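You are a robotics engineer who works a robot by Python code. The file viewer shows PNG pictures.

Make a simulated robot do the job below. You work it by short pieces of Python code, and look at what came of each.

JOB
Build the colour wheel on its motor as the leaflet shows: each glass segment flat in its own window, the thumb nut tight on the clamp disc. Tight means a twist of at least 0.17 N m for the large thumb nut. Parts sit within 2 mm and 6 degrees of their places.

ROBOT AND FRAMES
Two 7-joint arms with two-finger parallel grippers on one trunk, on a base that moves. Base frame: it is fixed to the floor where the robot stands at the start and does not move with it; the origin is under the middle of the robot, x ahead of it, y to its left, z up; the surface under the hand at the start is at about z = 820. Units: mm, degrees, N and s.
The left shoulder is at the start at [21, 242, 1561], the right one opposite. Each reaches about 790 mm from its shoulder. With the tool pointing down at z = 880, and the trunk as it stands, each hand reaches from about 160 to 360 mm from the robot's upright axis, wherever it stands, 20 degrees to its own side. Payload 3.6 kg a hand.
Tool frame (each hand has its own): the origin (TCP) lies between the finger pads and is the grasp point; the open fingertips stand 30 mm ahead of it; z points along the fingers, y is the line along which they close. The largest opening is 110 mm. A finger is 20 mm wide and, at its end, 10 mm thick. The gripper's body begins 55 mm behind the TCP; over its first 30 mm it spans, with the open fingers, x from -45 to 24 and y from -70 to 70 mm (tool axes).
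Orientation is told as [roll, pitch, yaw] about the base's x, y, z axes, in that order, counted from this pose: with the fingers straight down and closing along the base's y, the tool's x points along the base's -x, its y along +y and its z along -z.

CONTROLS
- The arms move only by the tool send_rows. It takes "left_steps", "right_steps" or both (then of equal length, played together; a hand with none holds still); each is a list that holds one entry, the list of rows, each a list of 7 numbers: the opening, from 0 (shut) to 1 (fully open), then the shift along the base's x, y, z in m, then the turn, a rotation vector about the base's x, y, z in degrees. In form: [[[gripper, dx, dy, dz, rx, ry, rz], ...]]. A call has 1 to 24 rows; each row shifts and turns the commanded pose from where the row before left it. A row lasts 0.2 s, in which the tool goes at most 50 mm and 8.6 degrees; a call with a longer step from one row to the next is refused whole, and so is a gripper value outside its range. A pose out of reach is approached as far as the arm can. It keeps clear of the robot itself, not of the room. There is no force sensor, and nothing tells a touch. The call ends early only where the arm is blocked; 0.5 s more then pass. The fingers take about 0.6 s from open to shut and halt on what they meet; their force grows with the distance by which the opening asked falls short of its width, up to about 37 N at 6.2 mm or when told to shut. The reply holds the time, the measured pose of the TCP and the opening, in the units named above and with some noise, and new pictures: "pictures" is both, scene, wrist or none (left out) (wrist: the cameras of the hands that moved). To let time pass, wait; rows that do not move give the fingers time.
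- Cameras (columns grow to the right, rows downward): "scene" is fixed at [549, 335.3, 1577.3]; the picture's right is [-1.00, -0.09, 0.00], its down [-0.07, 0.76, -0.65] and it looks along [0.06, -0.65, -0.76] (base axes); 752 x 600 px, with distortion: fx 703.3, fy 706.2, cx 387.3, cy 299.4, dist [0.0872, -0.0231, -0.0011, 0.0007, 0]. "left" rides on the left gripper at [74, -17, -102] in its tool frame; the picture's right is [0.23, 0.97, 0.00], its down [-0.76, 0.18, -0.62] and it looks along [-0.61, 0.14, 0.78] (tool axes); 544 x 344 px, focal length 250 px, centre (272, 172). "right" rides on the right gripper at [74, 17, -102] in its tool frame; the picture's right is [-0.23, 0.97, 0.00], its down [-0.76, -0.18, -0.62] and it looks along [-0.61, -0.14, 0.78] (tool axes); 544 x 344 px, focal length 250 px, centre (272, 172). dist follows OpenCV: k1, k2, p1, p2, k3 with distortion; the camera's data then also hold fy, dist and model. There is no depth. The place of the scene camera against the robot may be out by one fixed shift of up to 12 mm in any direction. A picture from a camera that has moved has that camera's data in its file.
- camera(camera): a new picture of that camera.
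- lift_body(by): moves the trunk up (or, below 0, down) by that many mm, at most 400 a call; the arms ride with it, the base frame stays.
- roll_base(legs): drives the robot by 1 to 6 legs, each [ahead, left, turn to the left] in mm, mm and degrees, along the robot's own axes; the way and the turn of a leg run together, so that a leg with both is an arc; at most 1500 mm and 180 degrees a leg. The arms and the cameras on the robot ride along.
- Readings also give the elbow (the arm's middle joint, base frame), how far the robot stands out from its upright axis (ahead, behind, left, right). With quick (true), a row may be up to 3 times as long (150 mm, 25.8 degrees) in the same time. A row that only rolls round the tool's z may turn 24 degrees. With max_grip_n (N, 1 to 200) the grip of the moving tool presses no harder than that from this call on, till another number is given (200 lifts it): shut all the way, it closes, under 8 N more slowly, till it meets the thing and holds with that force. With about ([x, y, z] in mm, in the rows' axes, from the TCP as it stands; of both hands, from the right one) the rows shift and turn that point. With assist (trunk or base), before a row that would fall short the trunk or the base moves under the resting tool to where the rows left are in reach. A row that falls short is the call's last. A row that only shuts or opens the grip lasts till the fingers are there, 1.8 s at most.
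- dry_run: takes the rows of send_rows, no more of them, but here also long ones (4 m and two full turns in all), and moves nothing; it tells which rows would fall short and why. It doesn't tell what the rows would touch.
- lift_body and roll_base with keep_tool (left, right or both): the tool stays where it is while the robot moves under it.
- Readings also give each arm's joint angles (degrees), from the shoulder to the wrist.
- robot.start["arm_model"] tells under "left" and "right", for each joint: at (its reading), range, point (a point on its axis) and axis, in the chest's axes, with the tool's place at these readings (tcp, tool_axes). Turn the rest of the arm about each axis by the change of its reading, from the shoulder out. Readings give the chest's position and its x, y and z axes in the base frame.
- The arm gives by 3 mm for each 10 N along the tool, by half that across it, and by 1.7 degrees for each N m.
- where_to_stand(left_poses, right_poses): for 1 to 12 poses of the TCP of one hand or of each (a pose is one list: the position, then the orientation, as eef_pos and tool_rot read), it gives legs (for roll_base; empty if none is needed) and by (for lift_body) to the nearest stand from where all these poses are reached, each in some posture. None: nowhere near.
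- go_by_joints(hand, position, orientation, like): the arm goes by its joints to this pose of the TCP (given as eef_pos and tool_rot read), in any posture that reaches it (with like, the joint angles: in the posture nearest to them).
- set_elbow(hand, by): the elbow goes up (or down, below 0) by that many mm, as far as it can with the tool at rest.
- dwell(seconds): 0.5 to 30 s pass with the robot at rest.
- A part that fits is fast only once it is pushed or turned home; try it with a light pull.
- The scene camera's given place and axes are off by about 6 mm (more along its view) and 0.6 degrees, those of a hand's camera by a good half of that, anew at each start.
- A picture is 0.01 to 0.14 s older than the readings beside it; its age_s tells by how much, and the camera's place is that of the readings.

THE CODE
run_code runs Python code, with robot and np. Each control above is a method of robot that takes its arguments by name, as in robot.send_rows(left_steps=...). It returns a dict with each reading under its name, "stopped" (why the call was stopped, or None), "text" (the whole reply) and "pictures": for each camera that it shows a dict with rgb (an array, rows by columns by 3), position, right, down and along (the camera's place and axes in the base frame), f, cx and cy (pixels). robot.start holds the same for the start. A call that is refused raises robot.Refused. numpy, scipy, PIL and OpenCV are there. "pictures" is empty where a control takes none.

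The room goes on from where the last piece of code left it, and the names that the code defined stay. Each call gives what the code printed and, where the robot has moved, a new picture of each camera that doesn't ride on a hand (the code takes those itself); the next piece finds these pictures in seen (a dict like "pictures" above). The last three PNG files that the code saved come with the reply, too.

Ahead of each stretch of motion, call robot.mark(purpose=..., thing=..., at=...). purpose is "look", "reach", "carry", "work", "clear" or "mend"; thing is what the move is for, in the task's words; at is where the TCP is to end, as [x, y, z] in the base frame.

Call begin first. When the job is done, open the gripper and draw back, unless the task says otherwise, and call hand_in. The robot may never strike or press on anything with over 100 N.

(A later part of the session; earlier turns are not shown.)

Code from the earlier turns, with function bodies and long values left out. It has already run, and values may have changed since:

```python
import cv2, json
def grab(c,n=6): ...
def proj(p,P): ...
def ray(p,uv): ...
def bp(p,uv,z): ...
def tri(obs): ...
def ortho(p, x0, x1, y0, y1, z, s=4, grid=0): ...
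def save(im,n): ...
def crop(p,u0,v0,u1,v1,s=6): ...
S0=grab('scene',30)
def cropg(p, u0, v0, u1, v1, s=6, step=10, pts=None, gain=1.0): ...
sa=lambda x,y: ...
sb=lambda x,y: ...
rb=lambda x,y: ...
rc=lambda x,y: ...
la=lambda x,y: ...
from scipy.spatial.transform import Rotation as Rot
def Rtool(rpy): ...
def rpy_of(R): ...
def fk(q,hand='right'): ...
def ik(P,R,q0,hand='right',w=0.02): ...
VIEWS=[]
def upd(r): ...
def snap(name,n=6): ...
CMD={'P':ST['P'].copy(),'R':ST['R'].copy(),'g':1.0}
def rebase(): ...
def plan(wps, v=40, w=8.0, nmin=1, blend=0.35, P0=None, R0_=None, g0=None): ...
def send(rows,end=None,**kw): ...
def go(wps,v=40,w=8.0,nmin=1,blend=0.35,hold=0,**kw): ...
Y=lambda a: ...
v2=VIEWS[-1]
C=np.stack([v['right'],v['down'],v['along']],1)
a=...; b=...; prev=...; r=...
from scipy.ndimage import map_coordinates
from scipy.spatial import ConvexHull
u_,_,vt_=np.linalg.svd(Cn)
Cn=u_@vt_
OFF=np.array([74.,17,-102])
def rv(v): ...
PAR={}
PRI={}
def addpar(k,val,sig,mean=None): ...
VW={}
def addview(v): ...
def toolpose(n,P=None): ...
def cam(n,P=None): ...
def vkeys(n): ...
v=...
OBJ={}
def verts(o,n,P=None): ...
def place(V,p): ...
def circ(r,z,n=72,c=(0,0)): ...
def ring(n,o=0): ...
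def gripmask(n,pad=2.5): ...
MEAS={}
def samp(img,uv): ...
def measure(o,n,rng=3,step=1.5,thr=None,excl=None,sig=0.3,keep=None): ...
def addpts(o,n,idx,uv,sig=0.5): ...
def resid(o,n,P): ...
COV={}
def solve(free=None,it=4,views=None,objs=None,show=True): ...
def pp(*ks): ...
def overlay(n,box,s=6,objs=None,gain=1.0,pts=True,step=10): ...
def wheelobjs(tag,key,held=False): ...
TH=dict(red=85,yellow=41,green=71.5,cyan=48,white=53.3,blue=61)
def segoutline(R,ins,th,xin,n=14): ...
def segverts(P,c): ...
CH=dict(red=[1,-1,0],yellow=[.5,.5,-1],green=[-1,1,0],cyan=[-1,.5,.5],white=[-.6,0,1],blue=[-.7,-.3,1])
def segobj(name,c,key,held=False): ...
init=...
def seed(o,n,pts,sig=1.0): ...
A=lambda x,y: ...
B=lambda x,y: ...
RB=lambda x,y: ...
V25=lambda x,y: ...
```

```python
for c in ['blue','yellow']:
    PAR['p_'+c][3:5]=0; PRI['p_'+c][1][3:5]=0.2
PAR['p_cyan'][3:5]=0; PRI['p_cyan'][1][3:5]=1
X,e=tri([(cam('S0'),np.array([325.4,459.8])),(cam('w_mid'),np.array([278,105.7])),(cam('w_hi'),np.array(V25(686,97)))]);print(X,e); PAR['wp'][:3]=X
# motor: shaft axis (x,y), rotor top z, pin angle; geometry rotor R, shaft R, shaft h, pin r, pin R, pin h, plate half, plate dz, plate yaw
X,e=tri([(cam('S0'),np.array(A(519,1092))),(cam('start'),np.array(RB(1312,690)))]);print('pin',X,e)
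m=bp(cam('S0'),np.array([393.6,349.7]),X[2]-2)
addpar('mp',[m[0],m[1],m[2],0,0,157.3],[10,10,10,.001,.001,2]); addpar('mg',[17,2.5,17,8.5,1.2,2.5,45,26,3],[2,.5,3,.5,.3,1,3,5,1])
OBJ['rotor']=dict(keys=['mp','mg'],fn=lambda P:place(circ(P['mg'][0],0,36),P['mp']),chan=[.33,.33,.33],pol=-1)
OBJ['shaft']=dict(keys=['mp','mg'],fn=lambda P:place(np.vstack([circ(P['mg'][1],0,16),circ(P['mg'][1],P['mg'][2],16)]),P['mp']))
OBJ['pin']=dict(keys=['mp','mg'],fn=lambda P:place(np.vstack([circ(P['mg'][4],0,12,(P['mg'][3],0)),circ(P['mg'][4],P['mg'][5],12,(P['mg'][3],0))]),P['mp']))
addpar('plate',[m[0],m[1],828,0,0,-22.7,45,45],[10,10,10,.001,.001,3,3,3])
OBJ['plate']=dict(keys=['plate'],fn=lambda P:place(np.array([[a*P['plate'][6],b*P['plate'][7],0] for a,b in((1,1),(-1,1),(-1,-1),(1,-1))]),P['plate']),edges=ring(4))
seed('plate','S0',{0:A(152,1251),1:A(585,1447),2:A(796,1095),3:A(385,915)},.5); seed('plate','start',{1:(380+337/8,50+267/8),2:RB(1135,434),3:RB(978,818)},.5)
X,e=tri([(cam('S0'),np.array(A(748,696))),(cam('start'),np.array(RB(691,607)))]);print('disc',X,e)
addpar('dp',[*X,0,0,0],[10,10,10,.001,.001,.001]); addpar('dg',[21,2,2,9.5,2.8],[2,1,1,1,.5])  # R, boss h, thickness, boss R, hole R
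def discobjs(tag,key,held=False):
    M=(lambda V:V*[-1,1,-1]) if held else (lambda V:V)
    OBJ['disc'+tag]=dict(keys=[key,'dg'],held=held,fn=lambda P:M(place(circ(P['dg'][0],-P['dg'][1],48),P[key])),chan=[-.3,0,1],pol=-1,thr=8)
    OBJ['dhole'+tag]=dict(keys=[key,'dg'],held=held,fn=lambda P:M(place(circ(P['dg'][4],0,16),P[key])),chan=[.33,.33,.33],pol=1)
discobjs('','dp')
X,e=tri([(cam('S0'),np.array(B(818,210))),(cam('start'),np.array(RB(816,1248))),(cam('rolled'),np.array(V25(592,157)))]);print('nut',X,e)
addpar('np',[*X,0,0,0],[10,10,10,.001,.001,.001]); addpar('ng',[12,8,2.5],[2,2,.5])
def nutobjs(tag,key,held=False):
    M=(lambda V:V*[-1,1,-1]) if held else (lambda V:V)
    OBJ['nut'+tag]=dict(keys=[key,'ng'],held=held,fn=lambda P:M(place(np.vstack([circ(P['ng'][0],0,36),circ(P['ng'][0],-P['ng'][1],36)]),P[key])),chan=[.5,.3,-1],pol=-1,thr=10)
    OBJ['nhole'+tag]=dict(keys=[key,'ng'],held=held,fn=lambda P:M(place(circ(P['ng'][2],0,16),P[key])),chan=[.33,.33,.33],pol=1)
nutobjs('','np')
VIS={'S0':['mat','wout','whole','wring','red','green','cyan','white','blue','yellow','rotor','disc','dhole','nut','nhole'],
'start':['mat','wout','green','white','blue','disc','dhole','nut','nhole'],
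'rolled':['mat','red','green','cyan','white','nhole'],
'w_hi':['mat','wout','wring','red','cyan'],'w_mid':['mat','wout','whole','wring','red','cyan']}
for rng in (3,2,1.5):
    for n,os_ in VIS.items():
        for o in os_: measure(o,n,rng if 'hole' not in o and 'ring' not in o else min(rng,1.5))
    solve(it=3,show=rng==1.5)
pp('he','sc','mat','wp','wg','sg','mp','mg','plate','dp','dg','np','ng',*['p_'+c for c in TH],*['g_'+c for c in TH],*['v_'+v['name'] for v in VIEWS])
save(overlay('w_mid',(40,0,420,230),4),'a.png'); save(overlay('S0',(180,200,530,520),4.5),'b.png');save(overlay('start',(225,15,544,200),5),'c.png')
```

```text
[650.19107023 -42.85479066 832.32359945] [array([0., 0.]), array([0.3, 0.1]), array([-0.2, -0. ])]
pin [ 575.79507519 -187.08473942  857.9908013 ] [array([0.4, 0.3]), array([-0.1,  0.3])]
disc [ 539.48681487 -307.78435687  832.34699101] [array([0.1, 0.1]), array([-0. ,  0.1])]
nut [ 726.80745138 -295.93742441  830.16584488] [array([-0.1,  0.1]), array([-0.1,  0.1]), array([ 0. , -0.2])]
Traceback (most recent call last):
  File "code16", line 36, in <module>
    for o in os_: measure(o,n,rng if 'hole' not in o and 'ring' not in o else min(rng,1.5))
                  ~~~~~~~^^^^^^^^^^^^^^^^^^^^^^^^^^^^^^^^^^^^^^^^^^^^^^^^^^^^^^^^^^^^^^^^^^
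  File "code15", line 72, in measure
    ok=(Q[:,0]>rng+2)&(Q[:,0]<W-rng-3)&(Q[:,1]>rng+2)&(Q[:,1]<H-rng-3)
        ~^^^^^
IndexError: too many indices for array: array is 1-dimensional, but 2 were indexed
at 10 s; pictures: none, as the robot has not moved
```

```python
_measure=measure
def measure(o,n,*a,**k):
    try: _measure(o,n,*a,**k)
    except IndexError: MEAS.pop((o,n),None)
def refit(vis,rngs=(3,2,1.5),free=None,excl={},show=True,**kw):
    for rng in rngs:
        for n,os_ in vis.items():
            for o in os_: measure(o,n,rng if 'hole' not in o and 'ring' not in o else min(rng,1.5),excl=excl.get(n))
        solve(free=free,it=3,show=show and rng==rngs[-1],**kw)
refit(VIS)
pp('he','sc','mat','wp','wg','sg','mp','mg','plate','dp','dg','np','ng',*['p_'+c for c in TH],*['g_'+c for c in TH],*['v_'+v['name'] for v in VIEWS])
save(overlay('w_mid',(40,0,420,230),4),'a.png'); save(overlay('S0',(180,200,530,520),4.5),'b.png');save(overlay('start',(225,15,544,200),5),'c.png')
```

```text
{'mat/S0': (240, 0.15), 'mat/start': (211, 0.08), 'mat/rolled': (91, 0.06), 'mat/w_hi': (88, 0.04), 'blue/S0': (39, 0.06), 'blue/start': (37, 0.06), 'yellow/S0': (43, 0.03), 'yellow/start': (4, 0.62), 'white/S0': (43, 0.07), 'white/start': (32, 0.08), 'white/rolled': (47, 0.1), 'green/S0': (50, 0.08), 'green/start': (34, 0.12), 'green/rolled': (52, 0.13), 'red/S0': (50, 0.06), 'red/rolled': (53, 0.06), 'red/w_hi': (45, 0.08), 'cyan/S0': (49, 0.02), 'cyan/rolled': (45, 0.07), 'cyan/w_mid': (37, 0.06), 'plate/S0': (4, 0.11), 'plate/start': (3, 0.08), 'wout/S0': (144, 0.32), 'whole/S0': (16, 0.25), 'wring/S0': (16, 0.23), 'rotor/S0': (36, 0.06), 'disc/S0': (46, 0.19), 'dhole/S0': (16, 0.1), 'nut/S0': (40, 0.07), 'nhole/S0': (16, 0.14), 'wout/start': (81, 0.33), 'disc/start': (48, 0.11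), 'dhole/start': (16, 0.16), 'nut/start': (38, 0.12), 'nhole/rolled': (16, 0.15), 'wout/w_hi': (101, 0.2), 'wring/w_hi': (16, 0.13), 'cyan/w_hi': (36, 0.09), 'wout/w_mid': (229, 0.54), 'whole/w_mid': (16, 0.69), 'wring/w_mid': (16, 0.23), 'red/w_mid': (94, 0.12), 'nhole/start': (2, 0.09)}
he [ 0.27  0.31  0.05  2.18 -0.25 -0.59] +- [0.08 0.1  0.11 0.99 0.96 1.99]
sc [ 0.4  -0.13 -0.19 -5.33 12.64  0.04] +- [0.08 0.11 0.11 1.8  1.41 2.47]
mat [ 641.5  -212.17  817.61    0.      0.    -22.72  140.23  250.62] +- [0.98 1.07 2.07 0.   0.   0.14 0.28 0.48]
wp [ 6.5146e+02 -4.0720e+01  8.2894e+02  5.0000e-02 -6.1000e-01 -1.3250e+02] +- [0.96 1.05 2.06 0.13 0.15 0.56]
wg [52.87  6.49  9.16  3.01  3.35] +- [0.13 0.34 0.1  0.06 0.06]
sg [49.46  1.58  1.08] +- [0.42 0.24 0.23]
mp [ 584.2  -188.39  854.77    0.      0.    157.3 ] +- [1.01 6.03 8.03 0.   0.   2.  ]
mg [17.17  2.5  17.    8.5   1.2   2.5  45.   26.    3.  ] +- [0.21 0.5  3.   0.5  0.3  1.   3.   5.   1.  ]
plate [ 584.17 -188.19  827.77    0.      0.    -22.84   44.41   44.67] +- [0.96 1.04 2.15 0.   0.   0.35 0.32 0.36]
dp [ 540.19 -306.15  831.45    0.      0.      0.  ] +- [0.97 0.99 2.07 0.   0.   0.  ]
dg [22.31  3.76  2.    9.5   2.57] +- [0.08 0.23 1.   1.   0.09]
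np [ 727.82 -294.08  830.59    0.      0.      0.  ] +- [1.14 1.25 2.08 0.   0.   0.  ]
ng [11.92  8.73  2.7 ] +- [0.1  0.33 0.09]
p_red [ 764.9  -144.66  825.02    5.72   14.11 -153.5 ] +- [1.2  1.25 2.08 0.32 0.42 0.3 ]
p_yellow [ 4.7377e+02 -3.5367e+02  8.1940e+02  2.0000e-02 -0.0000e+00  1.7895e+02] +- [1.1  1.33 2.29 0.2  0.2  0.64]
p_green [ 676.3  -260.97  823.48  -13.11   -6.26 -111.81] +- [1.08 1.19 2.07 0.68 0.67 0.35]
p_cyan [ 7.8121e+02 -5.6420e+01  8.2715e+02 -1.4000e-01 -3.0000e-01 -2.2740e+01] +- [1.17 1.28 2.07 0.51 0.45 0.3 ]
p_white [ 666.31 -345.49  826.7   -17.45    7.91  141.31] +- [1.2  1.23 2.08 0.93 0.9  0.43]
p_blue [ 5.5681e+02 -4.0720e+02  8.1970e+02 -6.0000e-02  2.0000e-02 -6.6330e+01] +- [1.13 1.15 2.08 0.19 0.19 0.47]
g_red [83.61 13.35] +- [0.5  0.47]
g_yellow [39.47 13.5 ] +- [0.6  0.53]
g_green [72.   13.29] +- [0.46 0.47]
g_cyan [47.92 13.45] +- [0.39 0.48]
g_white [54.38 12.92] +- [0.41 0.5 ]
g_blue [62.21 13.3 ] +- [0.49 0.51]
v_start [-0.05 -0.02 -0.05 -0.11  0.23 -0.27] +- [0.05 0.05 0.04 0.49 0.51 0.43]
v_rolled [ 0.   -0.02 -0.04  0.23 -0.13 -0.63] +- [0.05 0.06 0.04 0.47 0.49 0.36]
v_w_hi [-0.02 -0.09 -0.03  0.63 -0.26  0.72] +- [0.05 0.05 0.04 0.43 0.43 0.4 ]
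v_w_mid [ 0.03  0.17  0.12 -0.7   0.02  0.22] +- [0.05 0.05 0.05 0.43 0.42 0.44]
at 10 s; pictures: a.png, b.png, c.png
```

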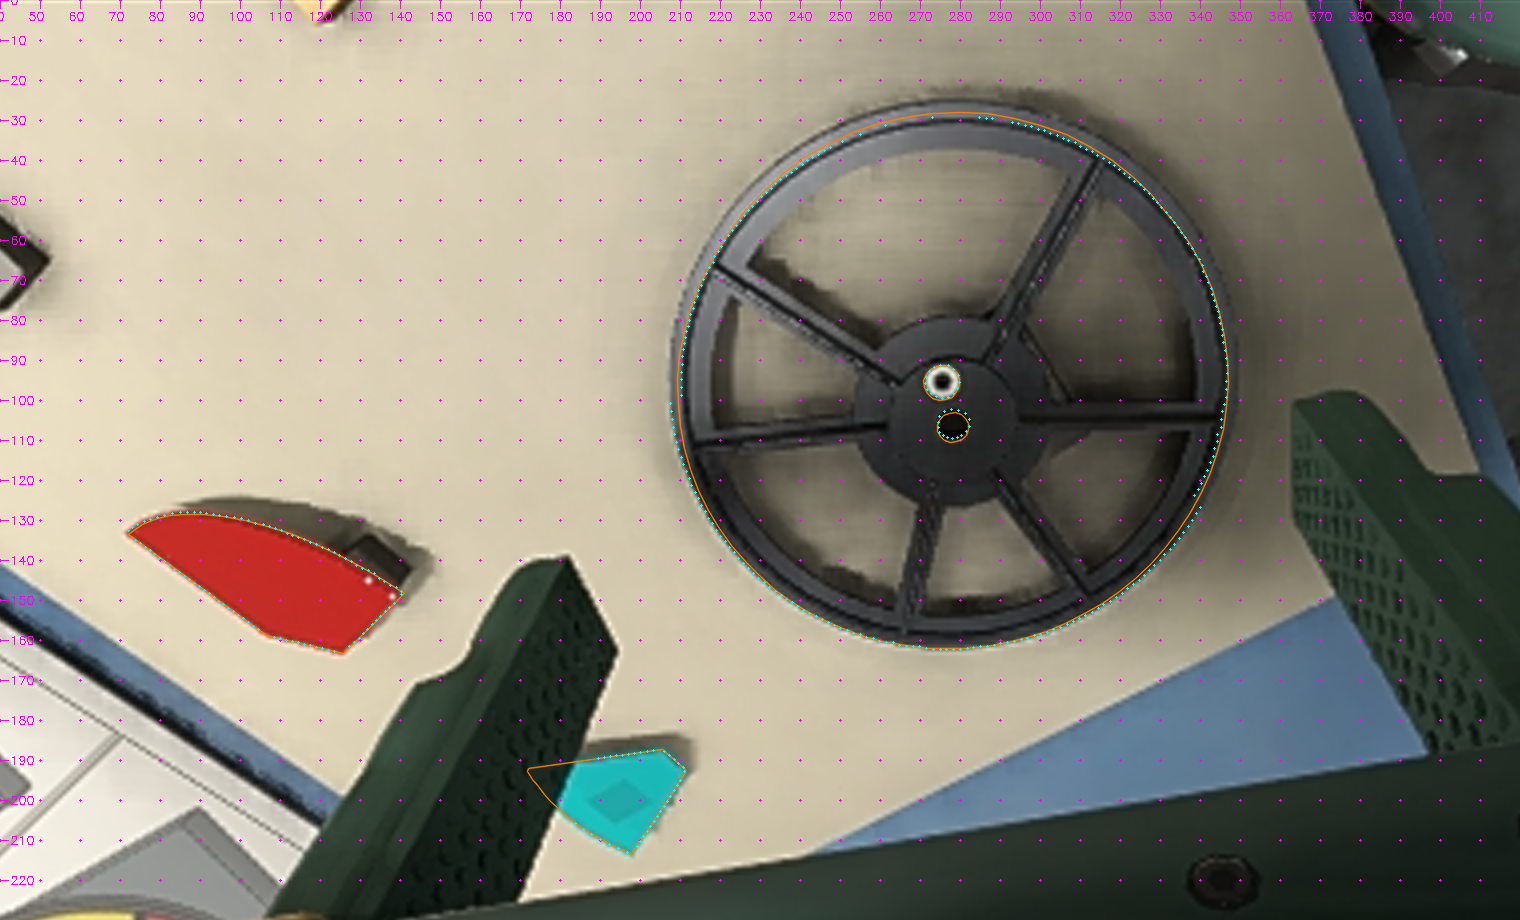

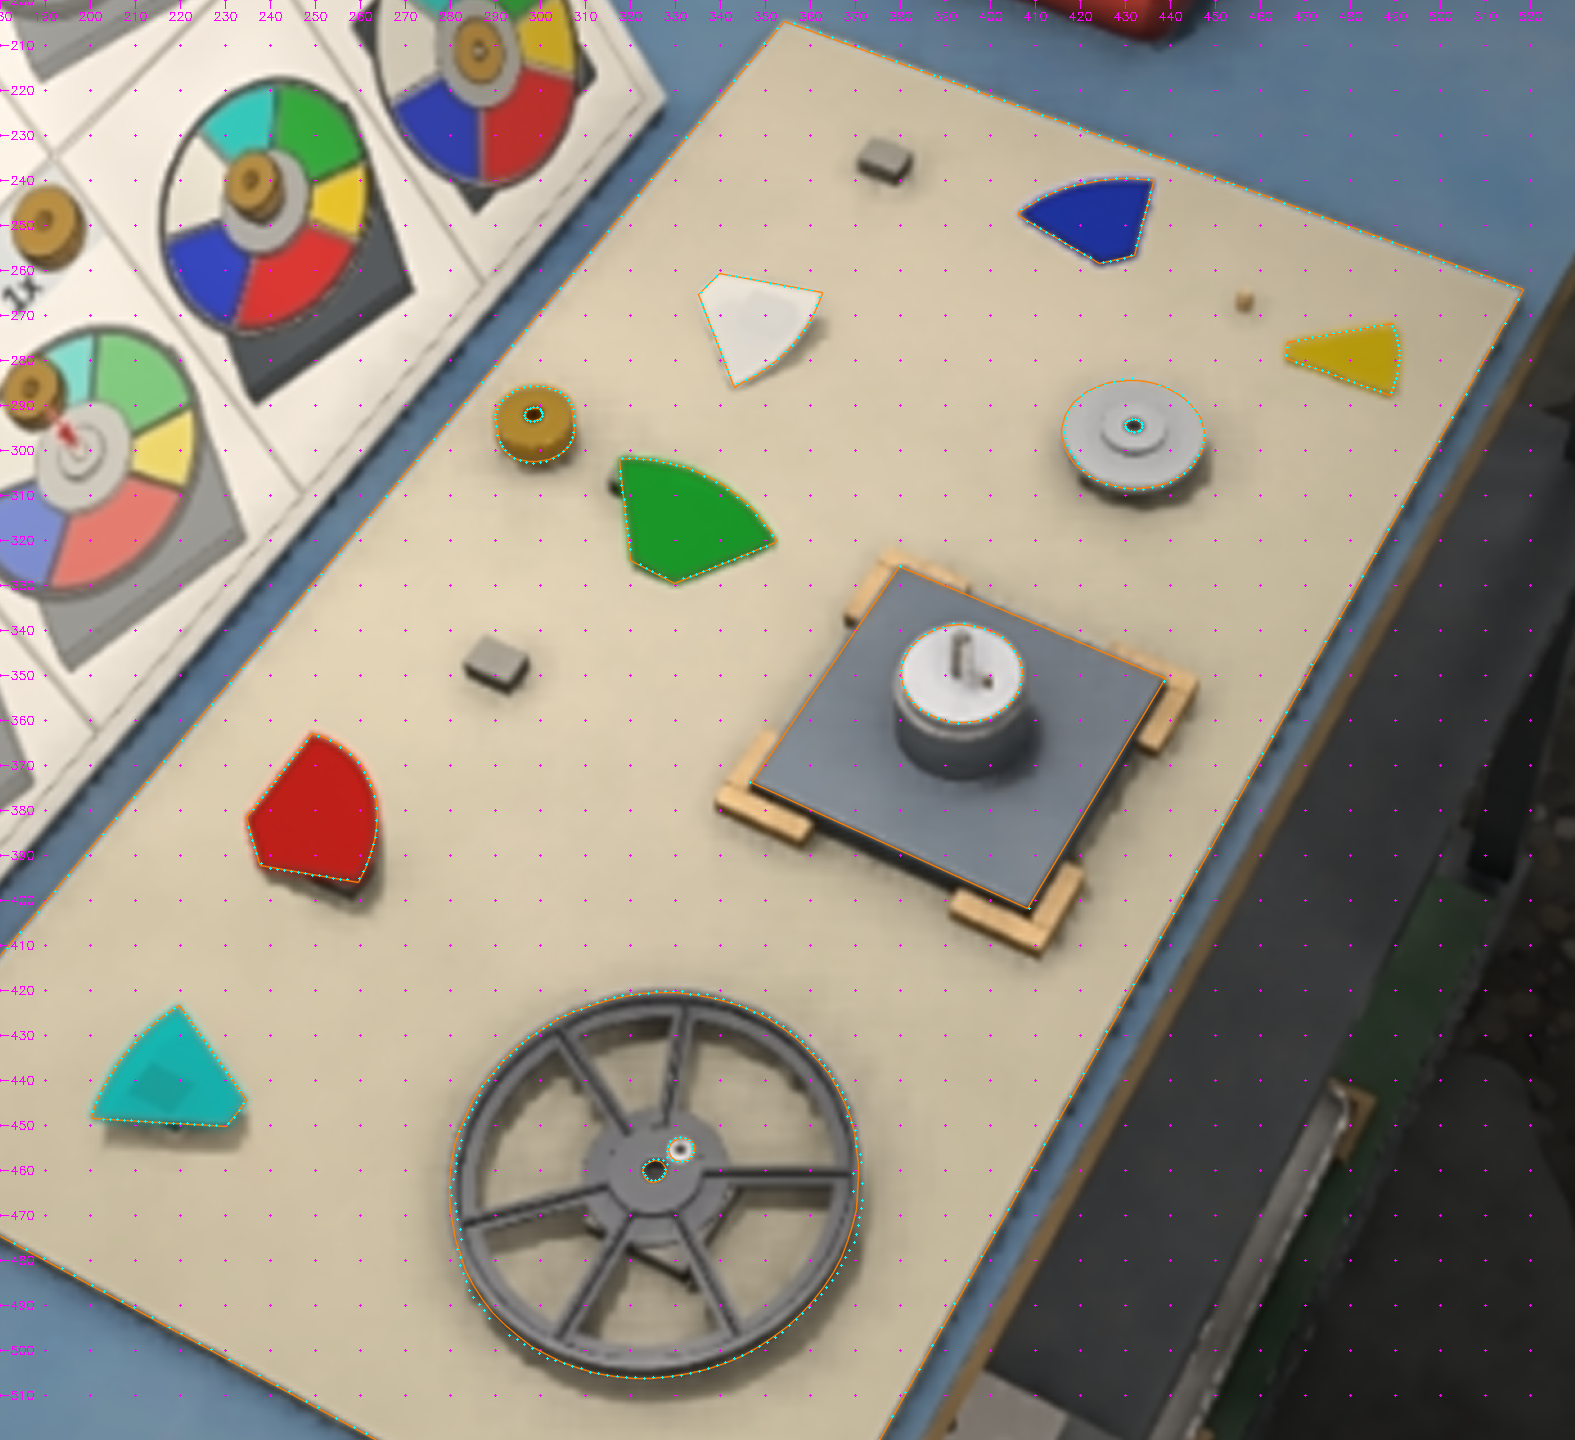

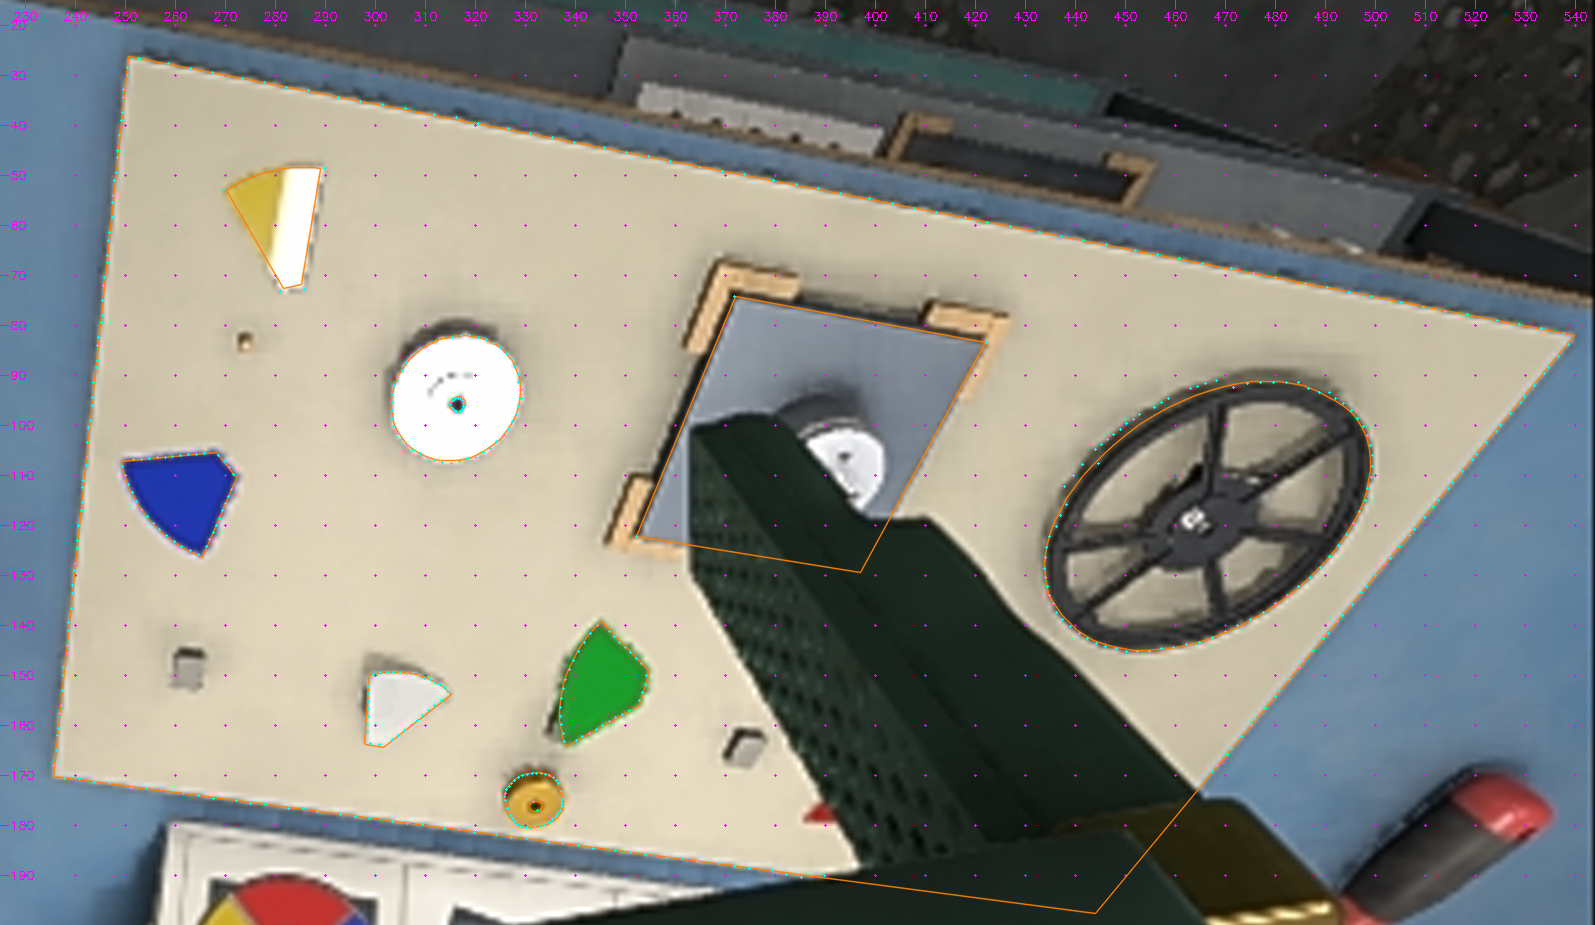

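```python
addpar('wg',[53.5,4,8.5,2.9,3.2,0],[2,1,1,1,1,2])
def wheelobjs(tag,key,held=False):
    M=(lambda V:V*[-1,1,-1]) if held else (lambda V:V)
    OBJ['wout'+tag]=dict(keys=[key,'wg'],held=held,fn=lambda P:M(place(np.vstack([circ(P['wg'][0],0),circ(P['wg'][0],-P['wg'][1])]),P[key])),chan=[1,0.3,-0.7],pol=1,thr=10)
    OBJ['whole'+tag]=dict(keys=[key,'wg'],held=held,fn=lambda P:M(place(circ(P['wg'][3],P['wg'][5],16),P[key])),chan=[.33,.33,.33],pol=1,thr=5)
    OBJ['wring'+tag]=dict(keys=[key,'wg'],held=held,fn=lambda P:M(place(circ(P['wg'][4],P['wg'][5],16,(P['wg'][2],0)),P[key])),chan=[.33,.33,.33],pol=-1)
wheelobjs('','wp'); PAR['wp'][:5]=[650.5,-41.5,831,0,0]
addpar('fg',[10,55,30],[.15,.15,.1])
def fingobj(name,gap=None):
    def fn(P):
        w,h,z=P['fg']; h=h if gap is None else P[gap][0]/2
        return np.array([[w,-h,z],[-w,-h,z],[-w,-h,0],[w,-h-3,z],[w,h,z],[-w,h,z],[-w,h,0],[w,h+3,z]])
    OBJ[name]=dict(keys=['fg']+([gap] if gap else []),held=True,nomask=True,fn=fn,edges=[(0,1),(1,2),(3,0),(5,4),(6,5),(4,7)],chan=[.33,.33,.33],thr=25)
fingobj('fing')
for n in ['w_mid','start','w_hi','rolled']: VIS[n]=VIS[n]+['fing']
for rng in (4,3,2,1.5):
    for n in VIS:
        for o in VIS[n]: measure(o,n,rng if o=='wout' and n=='w_mid' else (min(rng,2.5) if o=='fing' else 1.5))
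    solve(it=3,show=rng==1.5)
pp('he','sc','fg','mat','wp','wg','sg','mp','mg','plate','dp','dg','np','ng',*['p_'+c for c in TH],*['g_'+c for c in TH],*['v_'+v['name'] for v in VIEWS])
save(overlay('w_mid',(160,10,400,200),6.5),'a.png')
w=PAR['wp']; save(np.clip(ortho(cam('w_mid'),w[0]-58,w[0]+58,w[1]-58,w[1]+58,w[2],12,10)*1.6,0,255).astype(np.uint8),'b.png')
```

```text
{'mat/S0': (240, 0.16), 'mat/start': (198, 0.08), 'mat/rolled': (90, 0.06), 'mat/w_hi': (88, 0.04), 'blue/S0': (41, 0.06), 'blue/start': (37, 0.06), 'yellow/S0': (45, 0.03), 'yellow/start': (4, 0.61), 'white/S0': (43, 0.07), 'white/start': (32, 0.09), 'white/rolled': (47, 0.1), 'green/S0': (50, 0.09), 'green/start': (34, 0.11), 'green/rolled': (52, 0.13), 'red/S0': (50, 0.06), 'red/rolled': (53, 0.07), 'red/w_hi': (45, 0.09), 'cyan/S0': (50, 0.02), 'cyan/rolled': (45, 0.06), 'cyan/w_mid': (38, 0.06), 'plate/S0': (4, 0.12), 'plate/start': (3, 0.08), 'wout/S0': (146, 0.33), 'whole/S0': (16, 0.56), 'wring/S0': (16, 0.22), 'rotor/S0': (36, 0.06), 'disc/S0': (46, 0.19), 'dhole/S0': (16, 0.1), 'nut/S0': (40, 0.07), 'nhole/S0': (16, 0.14), 'wout/start': (72, 0.19), 'disc/start': (48, 0.11), 'dhole/start': (16, 0.16), 'nut/start': (38, 0.12), 'nhole/rolled': (16, 0.16), 'wout/w_hi': (100, 0.2), 'wring/w_hi': (16, 0.16), 'cyan/w_hi': (36, 0.08), 'wout/w_mid': (248, 0.43), 'whole/w_mid': (16, 0.49), 'wring/w_mid': (16, 0.23), 'red/w_mid': (94, 0.13), 'nhole/start': (2, 0.09), 'fing/start': (73, 0.09), 'fing/rolled': (79, 0.08), 'fing/w_hi': (79, 0.07), 'fing/w_mid': (74, 0.06)}
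he [ 0.18  0.27  0.11  1.95 -0.11 -3.6 ] +- [0.07 0.06 0.03 0.26 0.19 0.37]
sc [ 0.43 -0.11 -0.11 -4.47 13.71  3.24] +- [0.08 0.07 0.06 1.15 1.19 1.46]
fg [ 9.54 55.08 30.01] +- [0.04 0.14 0.1 ]
mat [ 642.18 -211.91  820.67    0.      0.    -22.79  140.34  250.78] +- [0.48 0.38 0.82 0.   0.   0.05 0.25 0.41]
wp [ 6.5238e+02 -4.0400e+01  8.3282e+02 -2.7000e-01  7.0000e-02 -1.3172e+02] +- [0.48 0.43 0.82 0.13 0.16 0.56]
wg [52.83  6.75  9.09  3.03  3.38 -1.8 ] +- [0.12 0.38 0.09 0.06 0.06 0.23]
sg [49.42  1.57  1.19] +- [0.42 0.24 0.23]
mp [ 584.96 -189.57  855.72    0.      0.    157.3 ] +- [0.62 5.95 7.99 0.   0.   2.  ]
mg [17.23  2.5  17.    8.5   1.2   2.5  45.   26.    3.  ] +- [0.2 0.5 3.  0.5 0.3 1.  3.  5.  1. ]
plate [ 584.83 -187.89  830.71    0.      0.    -22.91   44.46   44.71] +- [0.53 0.5  1.02 0.   0.   0.32 0.32 0.36]
dp [ 540.68 -305.89  834.4     0.      0.      0.  ] +- [0.43 0.38 0.81 0.   0.   0.  ]
dg [22.33  3.76  2.    9.5   2.57] +- [0.07 0.23 1.   1.   0.09]
np [ 728.43 -293.98  833.74    0.      0.      0.  ] +- [0.56 0.41 0.82 0.   0.   0.  ]
ng [11.93  8.73  2.7 ] +- [0.1  0.33 0.09]
p_red [ 765.73 -144.57  828.13    5.75   14.1  -153.56] +- [0.74 0.45 0.83 0.32 0.41 0.27]
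p_yellow [ 4.7409e+02 -3.5337e+02  8.2235e+02  2.0000e-02 -1.0000e-02  1.7885e+02] +- [0.64 1.02 1.31 0.2  0.2  0.64]
p_green [ 676.91 -260.83  826.61  -13.14   -6.21 -111.9 ] +- [0.55 0.53 0.82 0.69 0.67 0.32]
p_cyan [ 7.8220e+02 -5.6280e+01  8.3031e+02 -1.5000e-01 -3.7000e-01 -2.2810e+01] +- [0.72 0.5  0.81 0.51 0.45 0.27]
p_white [ 666.8  -345.31  829.84  -17.46    7.99  141.2 ] +- [0.64 0.52 0.82 0.94 0.9  0.41]
p_blue [ 5.5715e+02 -4.0698e+02  8.2283e+02 -6.0000e-02  2.0000e-02 -6.6410e+01] +- [0.51 0.63 0.86 0.19 0.19 0.44]
g_red [83.6  13.33] +- [0.5  0.47]
g_yellow [39.38 13.55] +- [0.6  0.51]
g_green [72.06 13.25] +- [0.47 0.47]
g_cyan [47.87 13.46] +- [0.39 0.48]
g_white [54.41 12.87] +- [0.41 0.5 ]
g_blue [62.12 13.31] +- [0.48 0.51]
v_start [-0.03 -0.   -0.03 -0.54  0.47 -0.38] +- [0.05 0.05 0.04 0.45 0.44 0.43]
v_rolled [ 0.01 -0.   -0.04  0.07  0.02 -0.47] +- [0.05 0.05 0.04 0.39 0.37 0.35]
v_w_hi [-0.04 -0.1  -0.04  0.83 -0.44  0.66] +- [0.05 0.05 0.04 0.38 0.4  0.39]
v_w_mid [ 0.04  0.12  0.16 -0.34 -0.21  0.13] +- [0.05 0.05 0.04 0.38 0.37 0.42]
at 10 s; pictures: a.png, b.png
```

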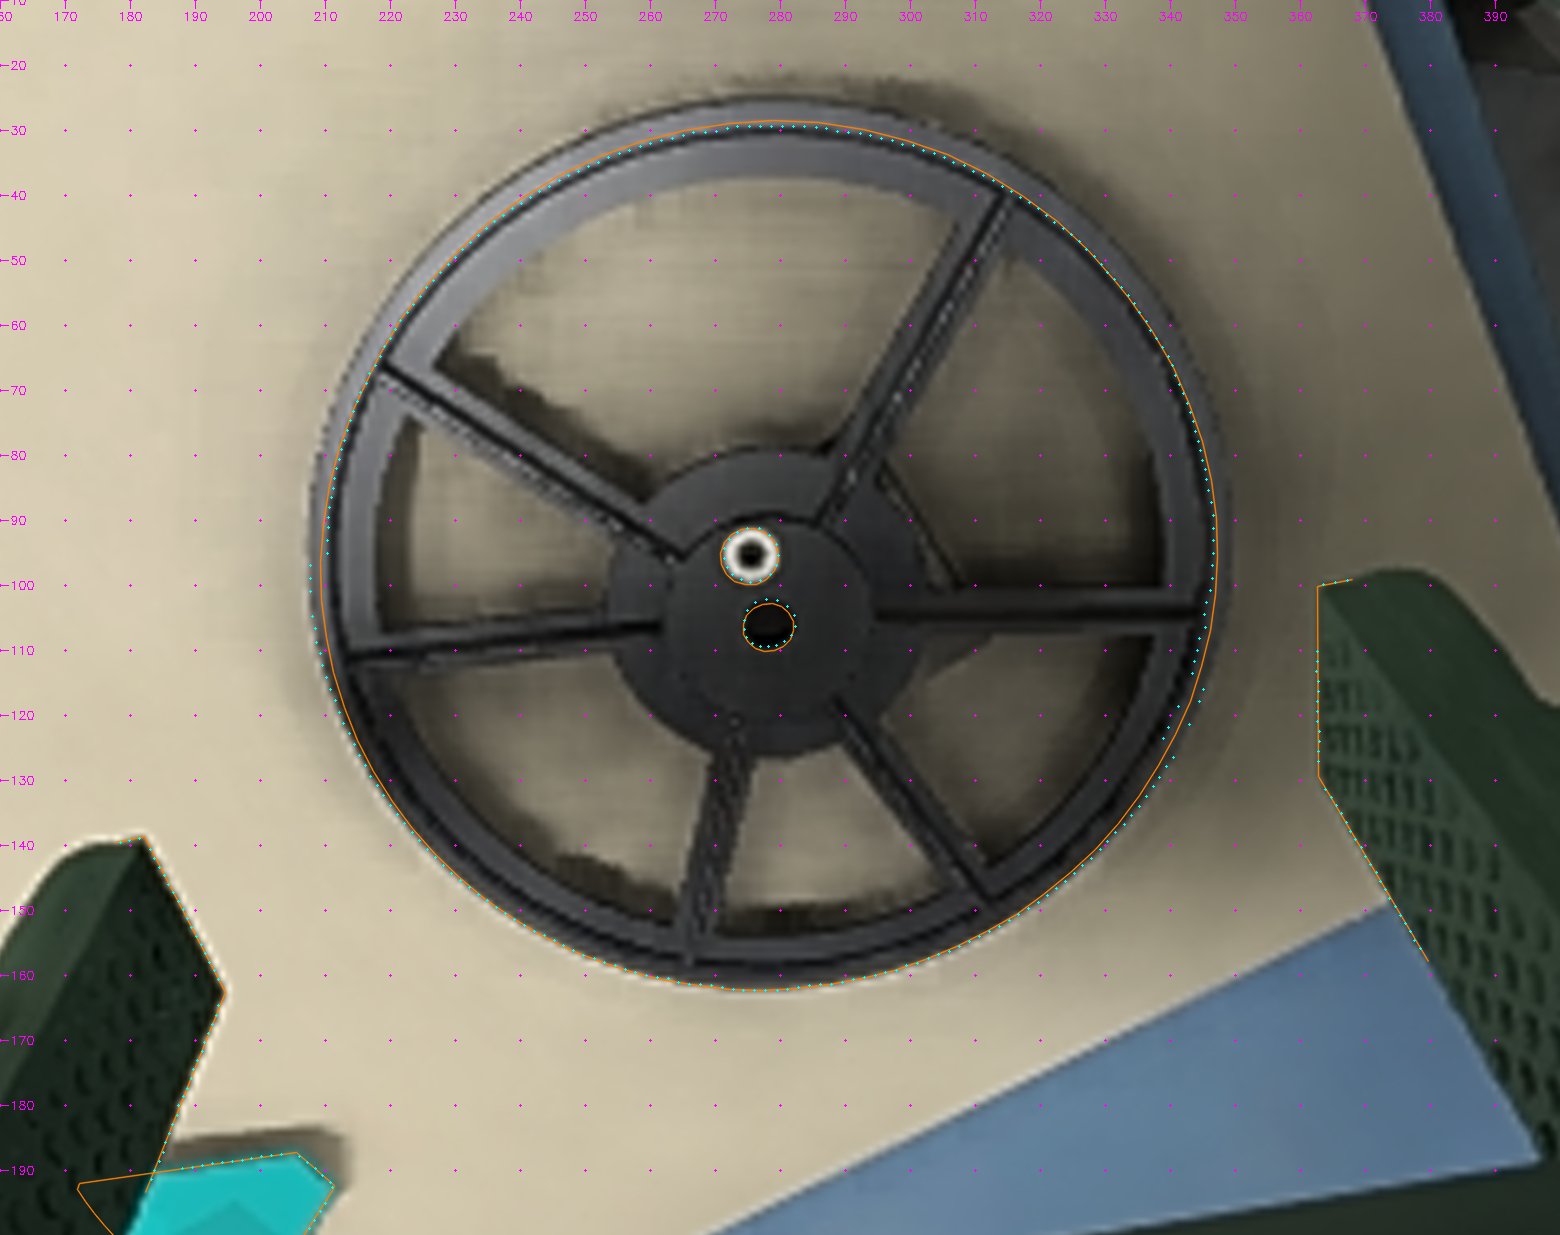

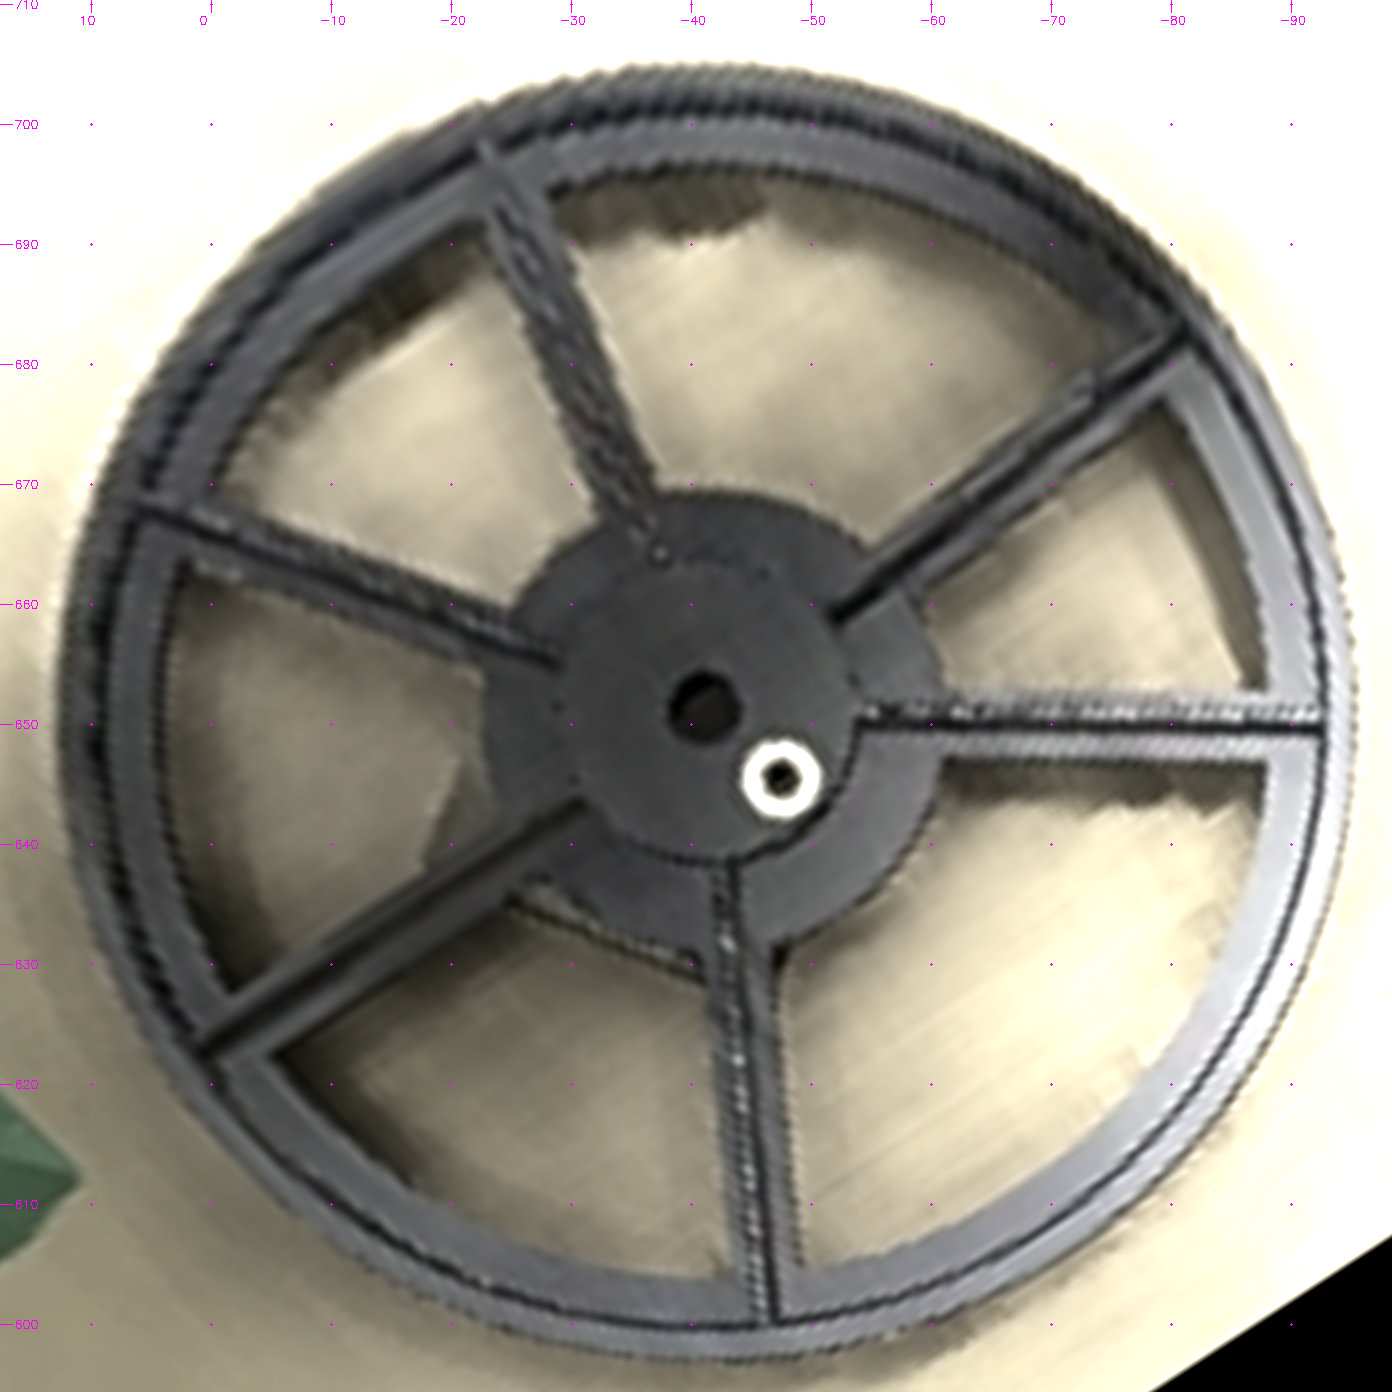

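```python
PAR['wp'][:5]=[651.2,-41.1,832.8,0,0]; PAR['wg'][:]=[54,4,8.5,3,3.3,0]; PRI['wg'][1][[1,5]]=[.5,.3]
OBJ['wout']['chan']=[1,0,-0.9]; OBJ['wout']['thr']=4
for k in [k for k in MEAS if k[0]=='wout' and k[1]!='w_mid']: del MEAS[k]
for i in range(3):
    for o in ['wout','whole','wring']: measure(o,'w_mid',1.2)
    for n in ['S0','w_hi']:
        for o in ['whole','wring']: measure(o,n,1.2)
    solve(it=3,show=False)
pp('he','wp','wg','v_w_mid','mat')
OBJ['wout']['chan']=[.5,.5,0]; OBJ['wout']['thr']=10
for i in range(3):
    for n in ['w_mid','w_hi','start']: measure('wout',n,1.2)
    solve(it=3,show=False)
pp('he','wp','wg','v_w_mid','mat'); print({k:np.median(np.abs(resid(*k,PAR))).round(2) for k in MEAS if k[0][0]=='w'})
save(overlay('w_mid',(200,18,358,168),9,gain=1.5),'a.png'); save(overlay('S0',(270,410,380,515),10,objs=['wout','whole','wring']),'b.png')
```

```text
he [ 0.2   0.17  0.1   1.85  0.18 -3.62] +- [0.07 0.06 0.03 0.26 0.2  0.37]
wp [ 6.5129e+02 -4.1810e+01  8.3378e+02 -6.0000e-02  1.8000e-01 -1.3233e+02] +- [0.49 0.44 0.86 0.16 0.16 0.54]
wg [53.71  3.71  8.5   3.02  3.3   0.27] +- [0.16 0.44 0.09 0.05 0.05 0.19]
v_w_mid [ 0.    0.01  0.03  0.26 -0.23 -0.56] +- [0.06 0.06 0.05 0.39 0.37 0.43]
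mat [ 641.36 -212.34  822.21    0.      0.    -22.77  139.92  249.97] +- [0.49 0.39 0.83 0.   0.   0.05 0.25 0.42]
he [ 0.21  0.13  0.1   1.81  0.29 -3.63] +- [0.07 0.06 0.03 0.26 0.19 0.37]
wp [ 6.5097e+02 -4.2170e+01  8.3451e+02 -1.1000e-01  9.0000e-02 -1.3222e+02] +- [0.48 0.42 0.8  0.15 0.15 0.54]
wg [53.41  4.11  8.4   3.01  3.29  0.28] +- [0.12 0.34 0.09 0.05 0.05 0.19]
v_w_mid [-0.04 -0.04  0.    0.29 -0.22 -0.88] +- [0.05 0.05 0.04 0.38 0.37 0.42]
mat [ 641.15 -212.42  822.78    0.      0.    -22.77  139.74  249.66] +- [0.48 0.38 0.81 0.   0.   0.05 0.25 0.41]
{('white', 'S0'): np.float64(0.06), ('white', 'start'): np.float64(0.09), ('white', 'rolled'): np.float64(0.1), ('whole', 'S0'): np.float64(0.13), ('wring', 'S0'): np.float64(0.16), ('wring', 'w_hi'): np.float64(0.17), ('wout', 'w_mid'): np.float64(0.11), ('whole', 'w_mid'): np.float64(0.13), ('wring', 'w_mid'): np.float64(0.18), ('whole', 'w_hi'): np.float64(0.13), ('wout', 'w_hi'): np.float64(0.23), ('wout', 'start'): np.float64(0.12)}
at 10 s; pictures: a.png, b.png
```

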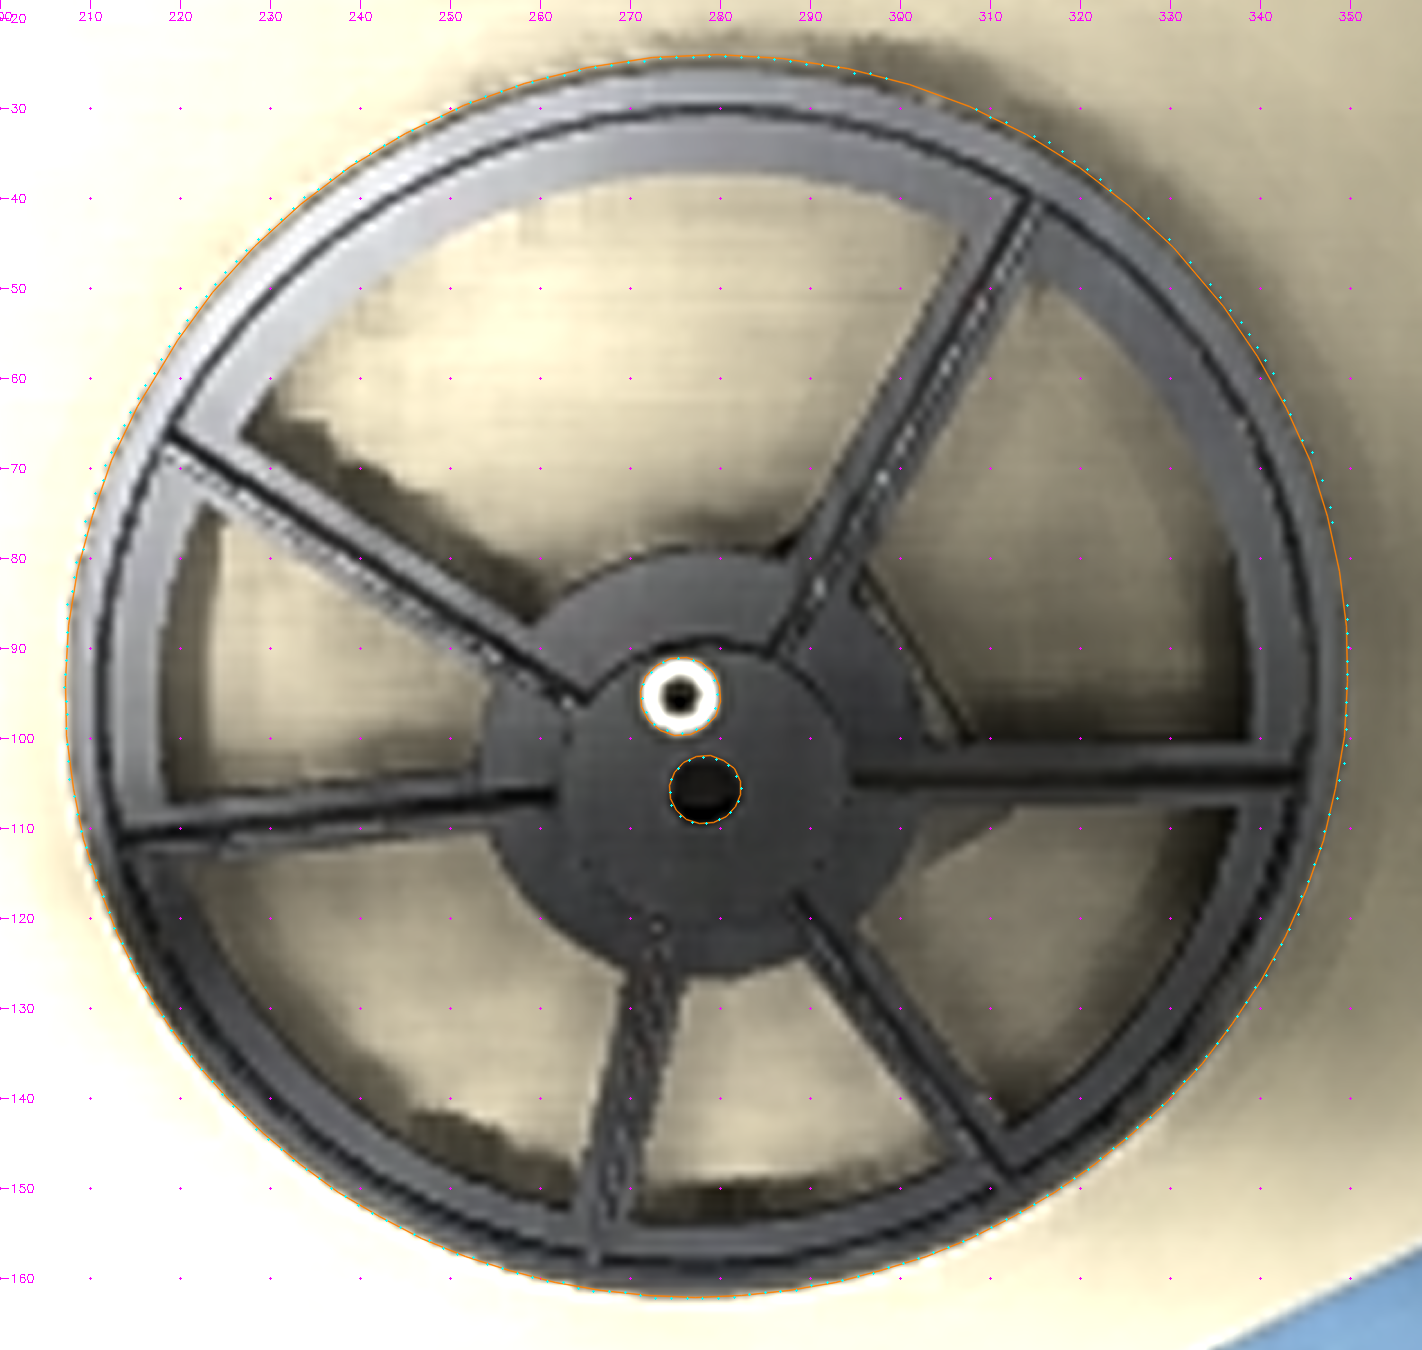

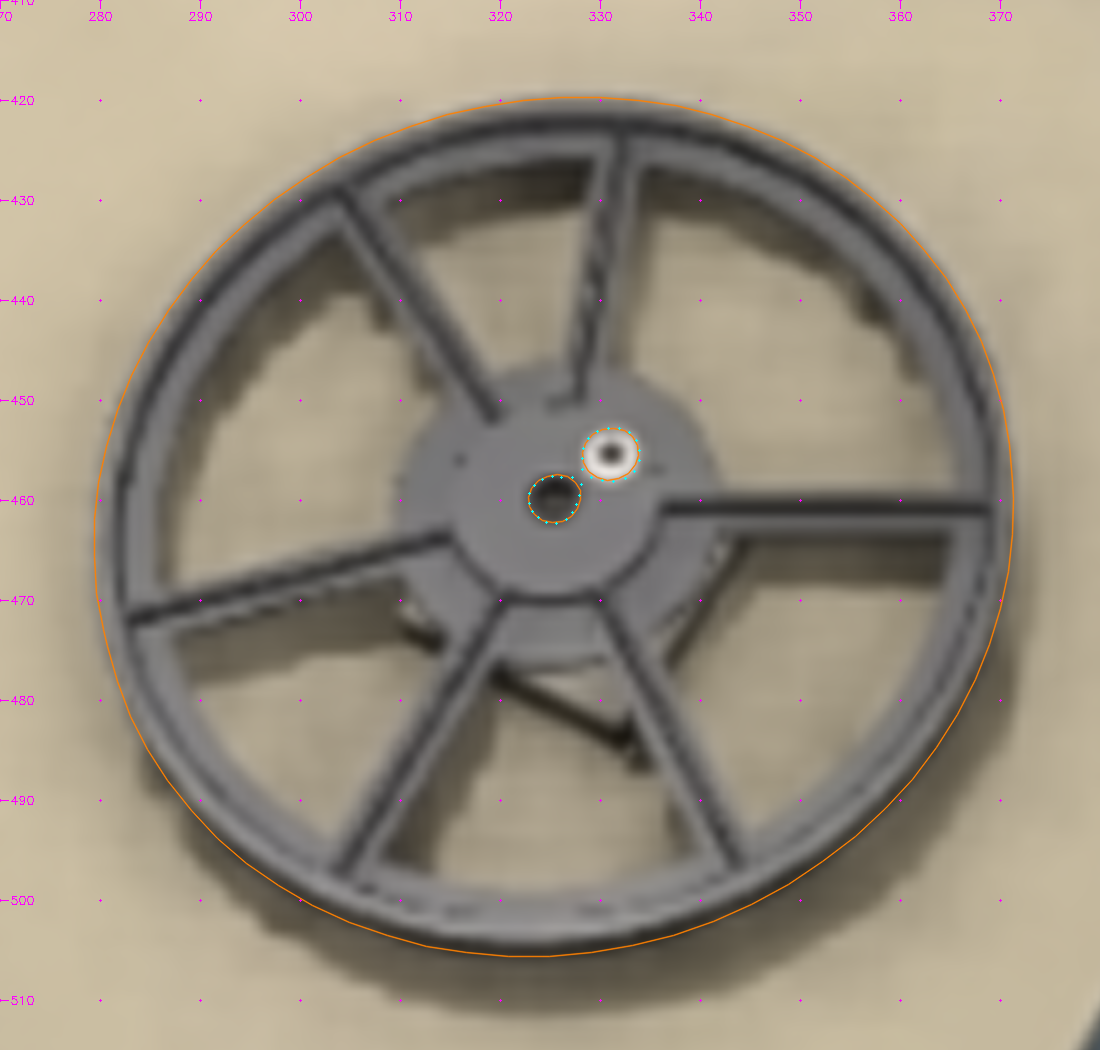

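```python
def sync(n):
    T,R=toolpose(n); print('  sync',n,'true-cmd',(T-CMD['P']).round(2),Rot.from_matrix(R@CMD['R'].T).as_rotvec(degrees=True).round(2)); CMD['P'],CMD['R']=T.copy(),R.copy()
def look(n,objs,rngs=(4,2.5,1.5,1.5),free=None,excl=None,show=True,N=10):
    v=snap(n,N); addview(v); VIS[n]=list(objs)
    refit({n:objs},rngs[:-1],free=['v_'+n]+(free or []),excl={n:excl},show=False,views=[n])
    for o in objs: measure(o,n,rngs[-1],excl=excl)
    solve(it=2,show=False)
    if show: print({o:(len(MEAS[(o,n)]['Q']),round(float(np.median(np.abs(resid(o,n,PAR)))),2)) for o in objs if (o,n) in MEAS}); pp('v_'+n)
def intool(n,X):
    T,R=toolpose(n); return R.T@(np.array(X)-T)
sync('w_mid')
w=PAR['wp']
r=go([((w[0],w[1],w[2]+37),Y(46),1)],v=18,hold=1)
look('w_lo',['mat','wout','whole','wring','red','fing'],rngs=(2,1.5,1.2,1.2))
pp('he','wp','wg','mat'); print(intool('w_lo',PAR['wp'][:3])); sync('w_lo')
save(overlay('w_lo',(140,20,420,215),5.5,gain=1.3),'a.png')
```

```text
sync w_mid true-cmd [-1.1   1.79 -1.64] [-0.01 -0.1   0.05]
t 11.5 P [650.1 -43.8 872.2] rpy [ 0.   0.  45.9] gap 110.0 q [ 50.5  38.2 -81.  101.   82.  -94.4  45.8] stopped None
  err [-0.87 -1.63  0.69] [ 0.   0.  -0.1] rows 5
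{'wout': (243, 0.09), 'whole': (16, 0.06), 'wring': (16, 0.18), 'red': (106, 0.07), 'fing': (57, 0.05)}
v_w_lo [-0.04 -0.02 -0.02 -0.11  0.14  0.06] +- [0.05 0.05 0.04 0.32 0.31 0.36]
he [ 0.19  0.11  0.09  1.83  0.36 -3.62] +- [0.06 0.06 0.03 0.25 0.18 0.37]
wp [ 6.5107e+02 -4.2230e+01  8.3440e+02 -7.0000e-02  1.1000e-01 -1.3217e+02] +- [0.4  0.35 0.68 0.12 0.13 0.4 ]
wg [53.46  3.93  8.41  3.04  3.18  0.28] +- [0.11 0.33 0.07 0.04 0.04 0.15]
mat [ 641.26 -212.49  822.66    0.      0.    -22.78  139.79  249.72] +- [0.41 0.33 0.69 0.   0.   0.05 0.21 0.35]
[-1.63721706  0.51288995 36.67443399]
  sync w_lo true-cmd [-0.66 -1.62 -0.43] [ 0.03  0.02 -0.02]
at 12 s; pictures: scene, a.png
```

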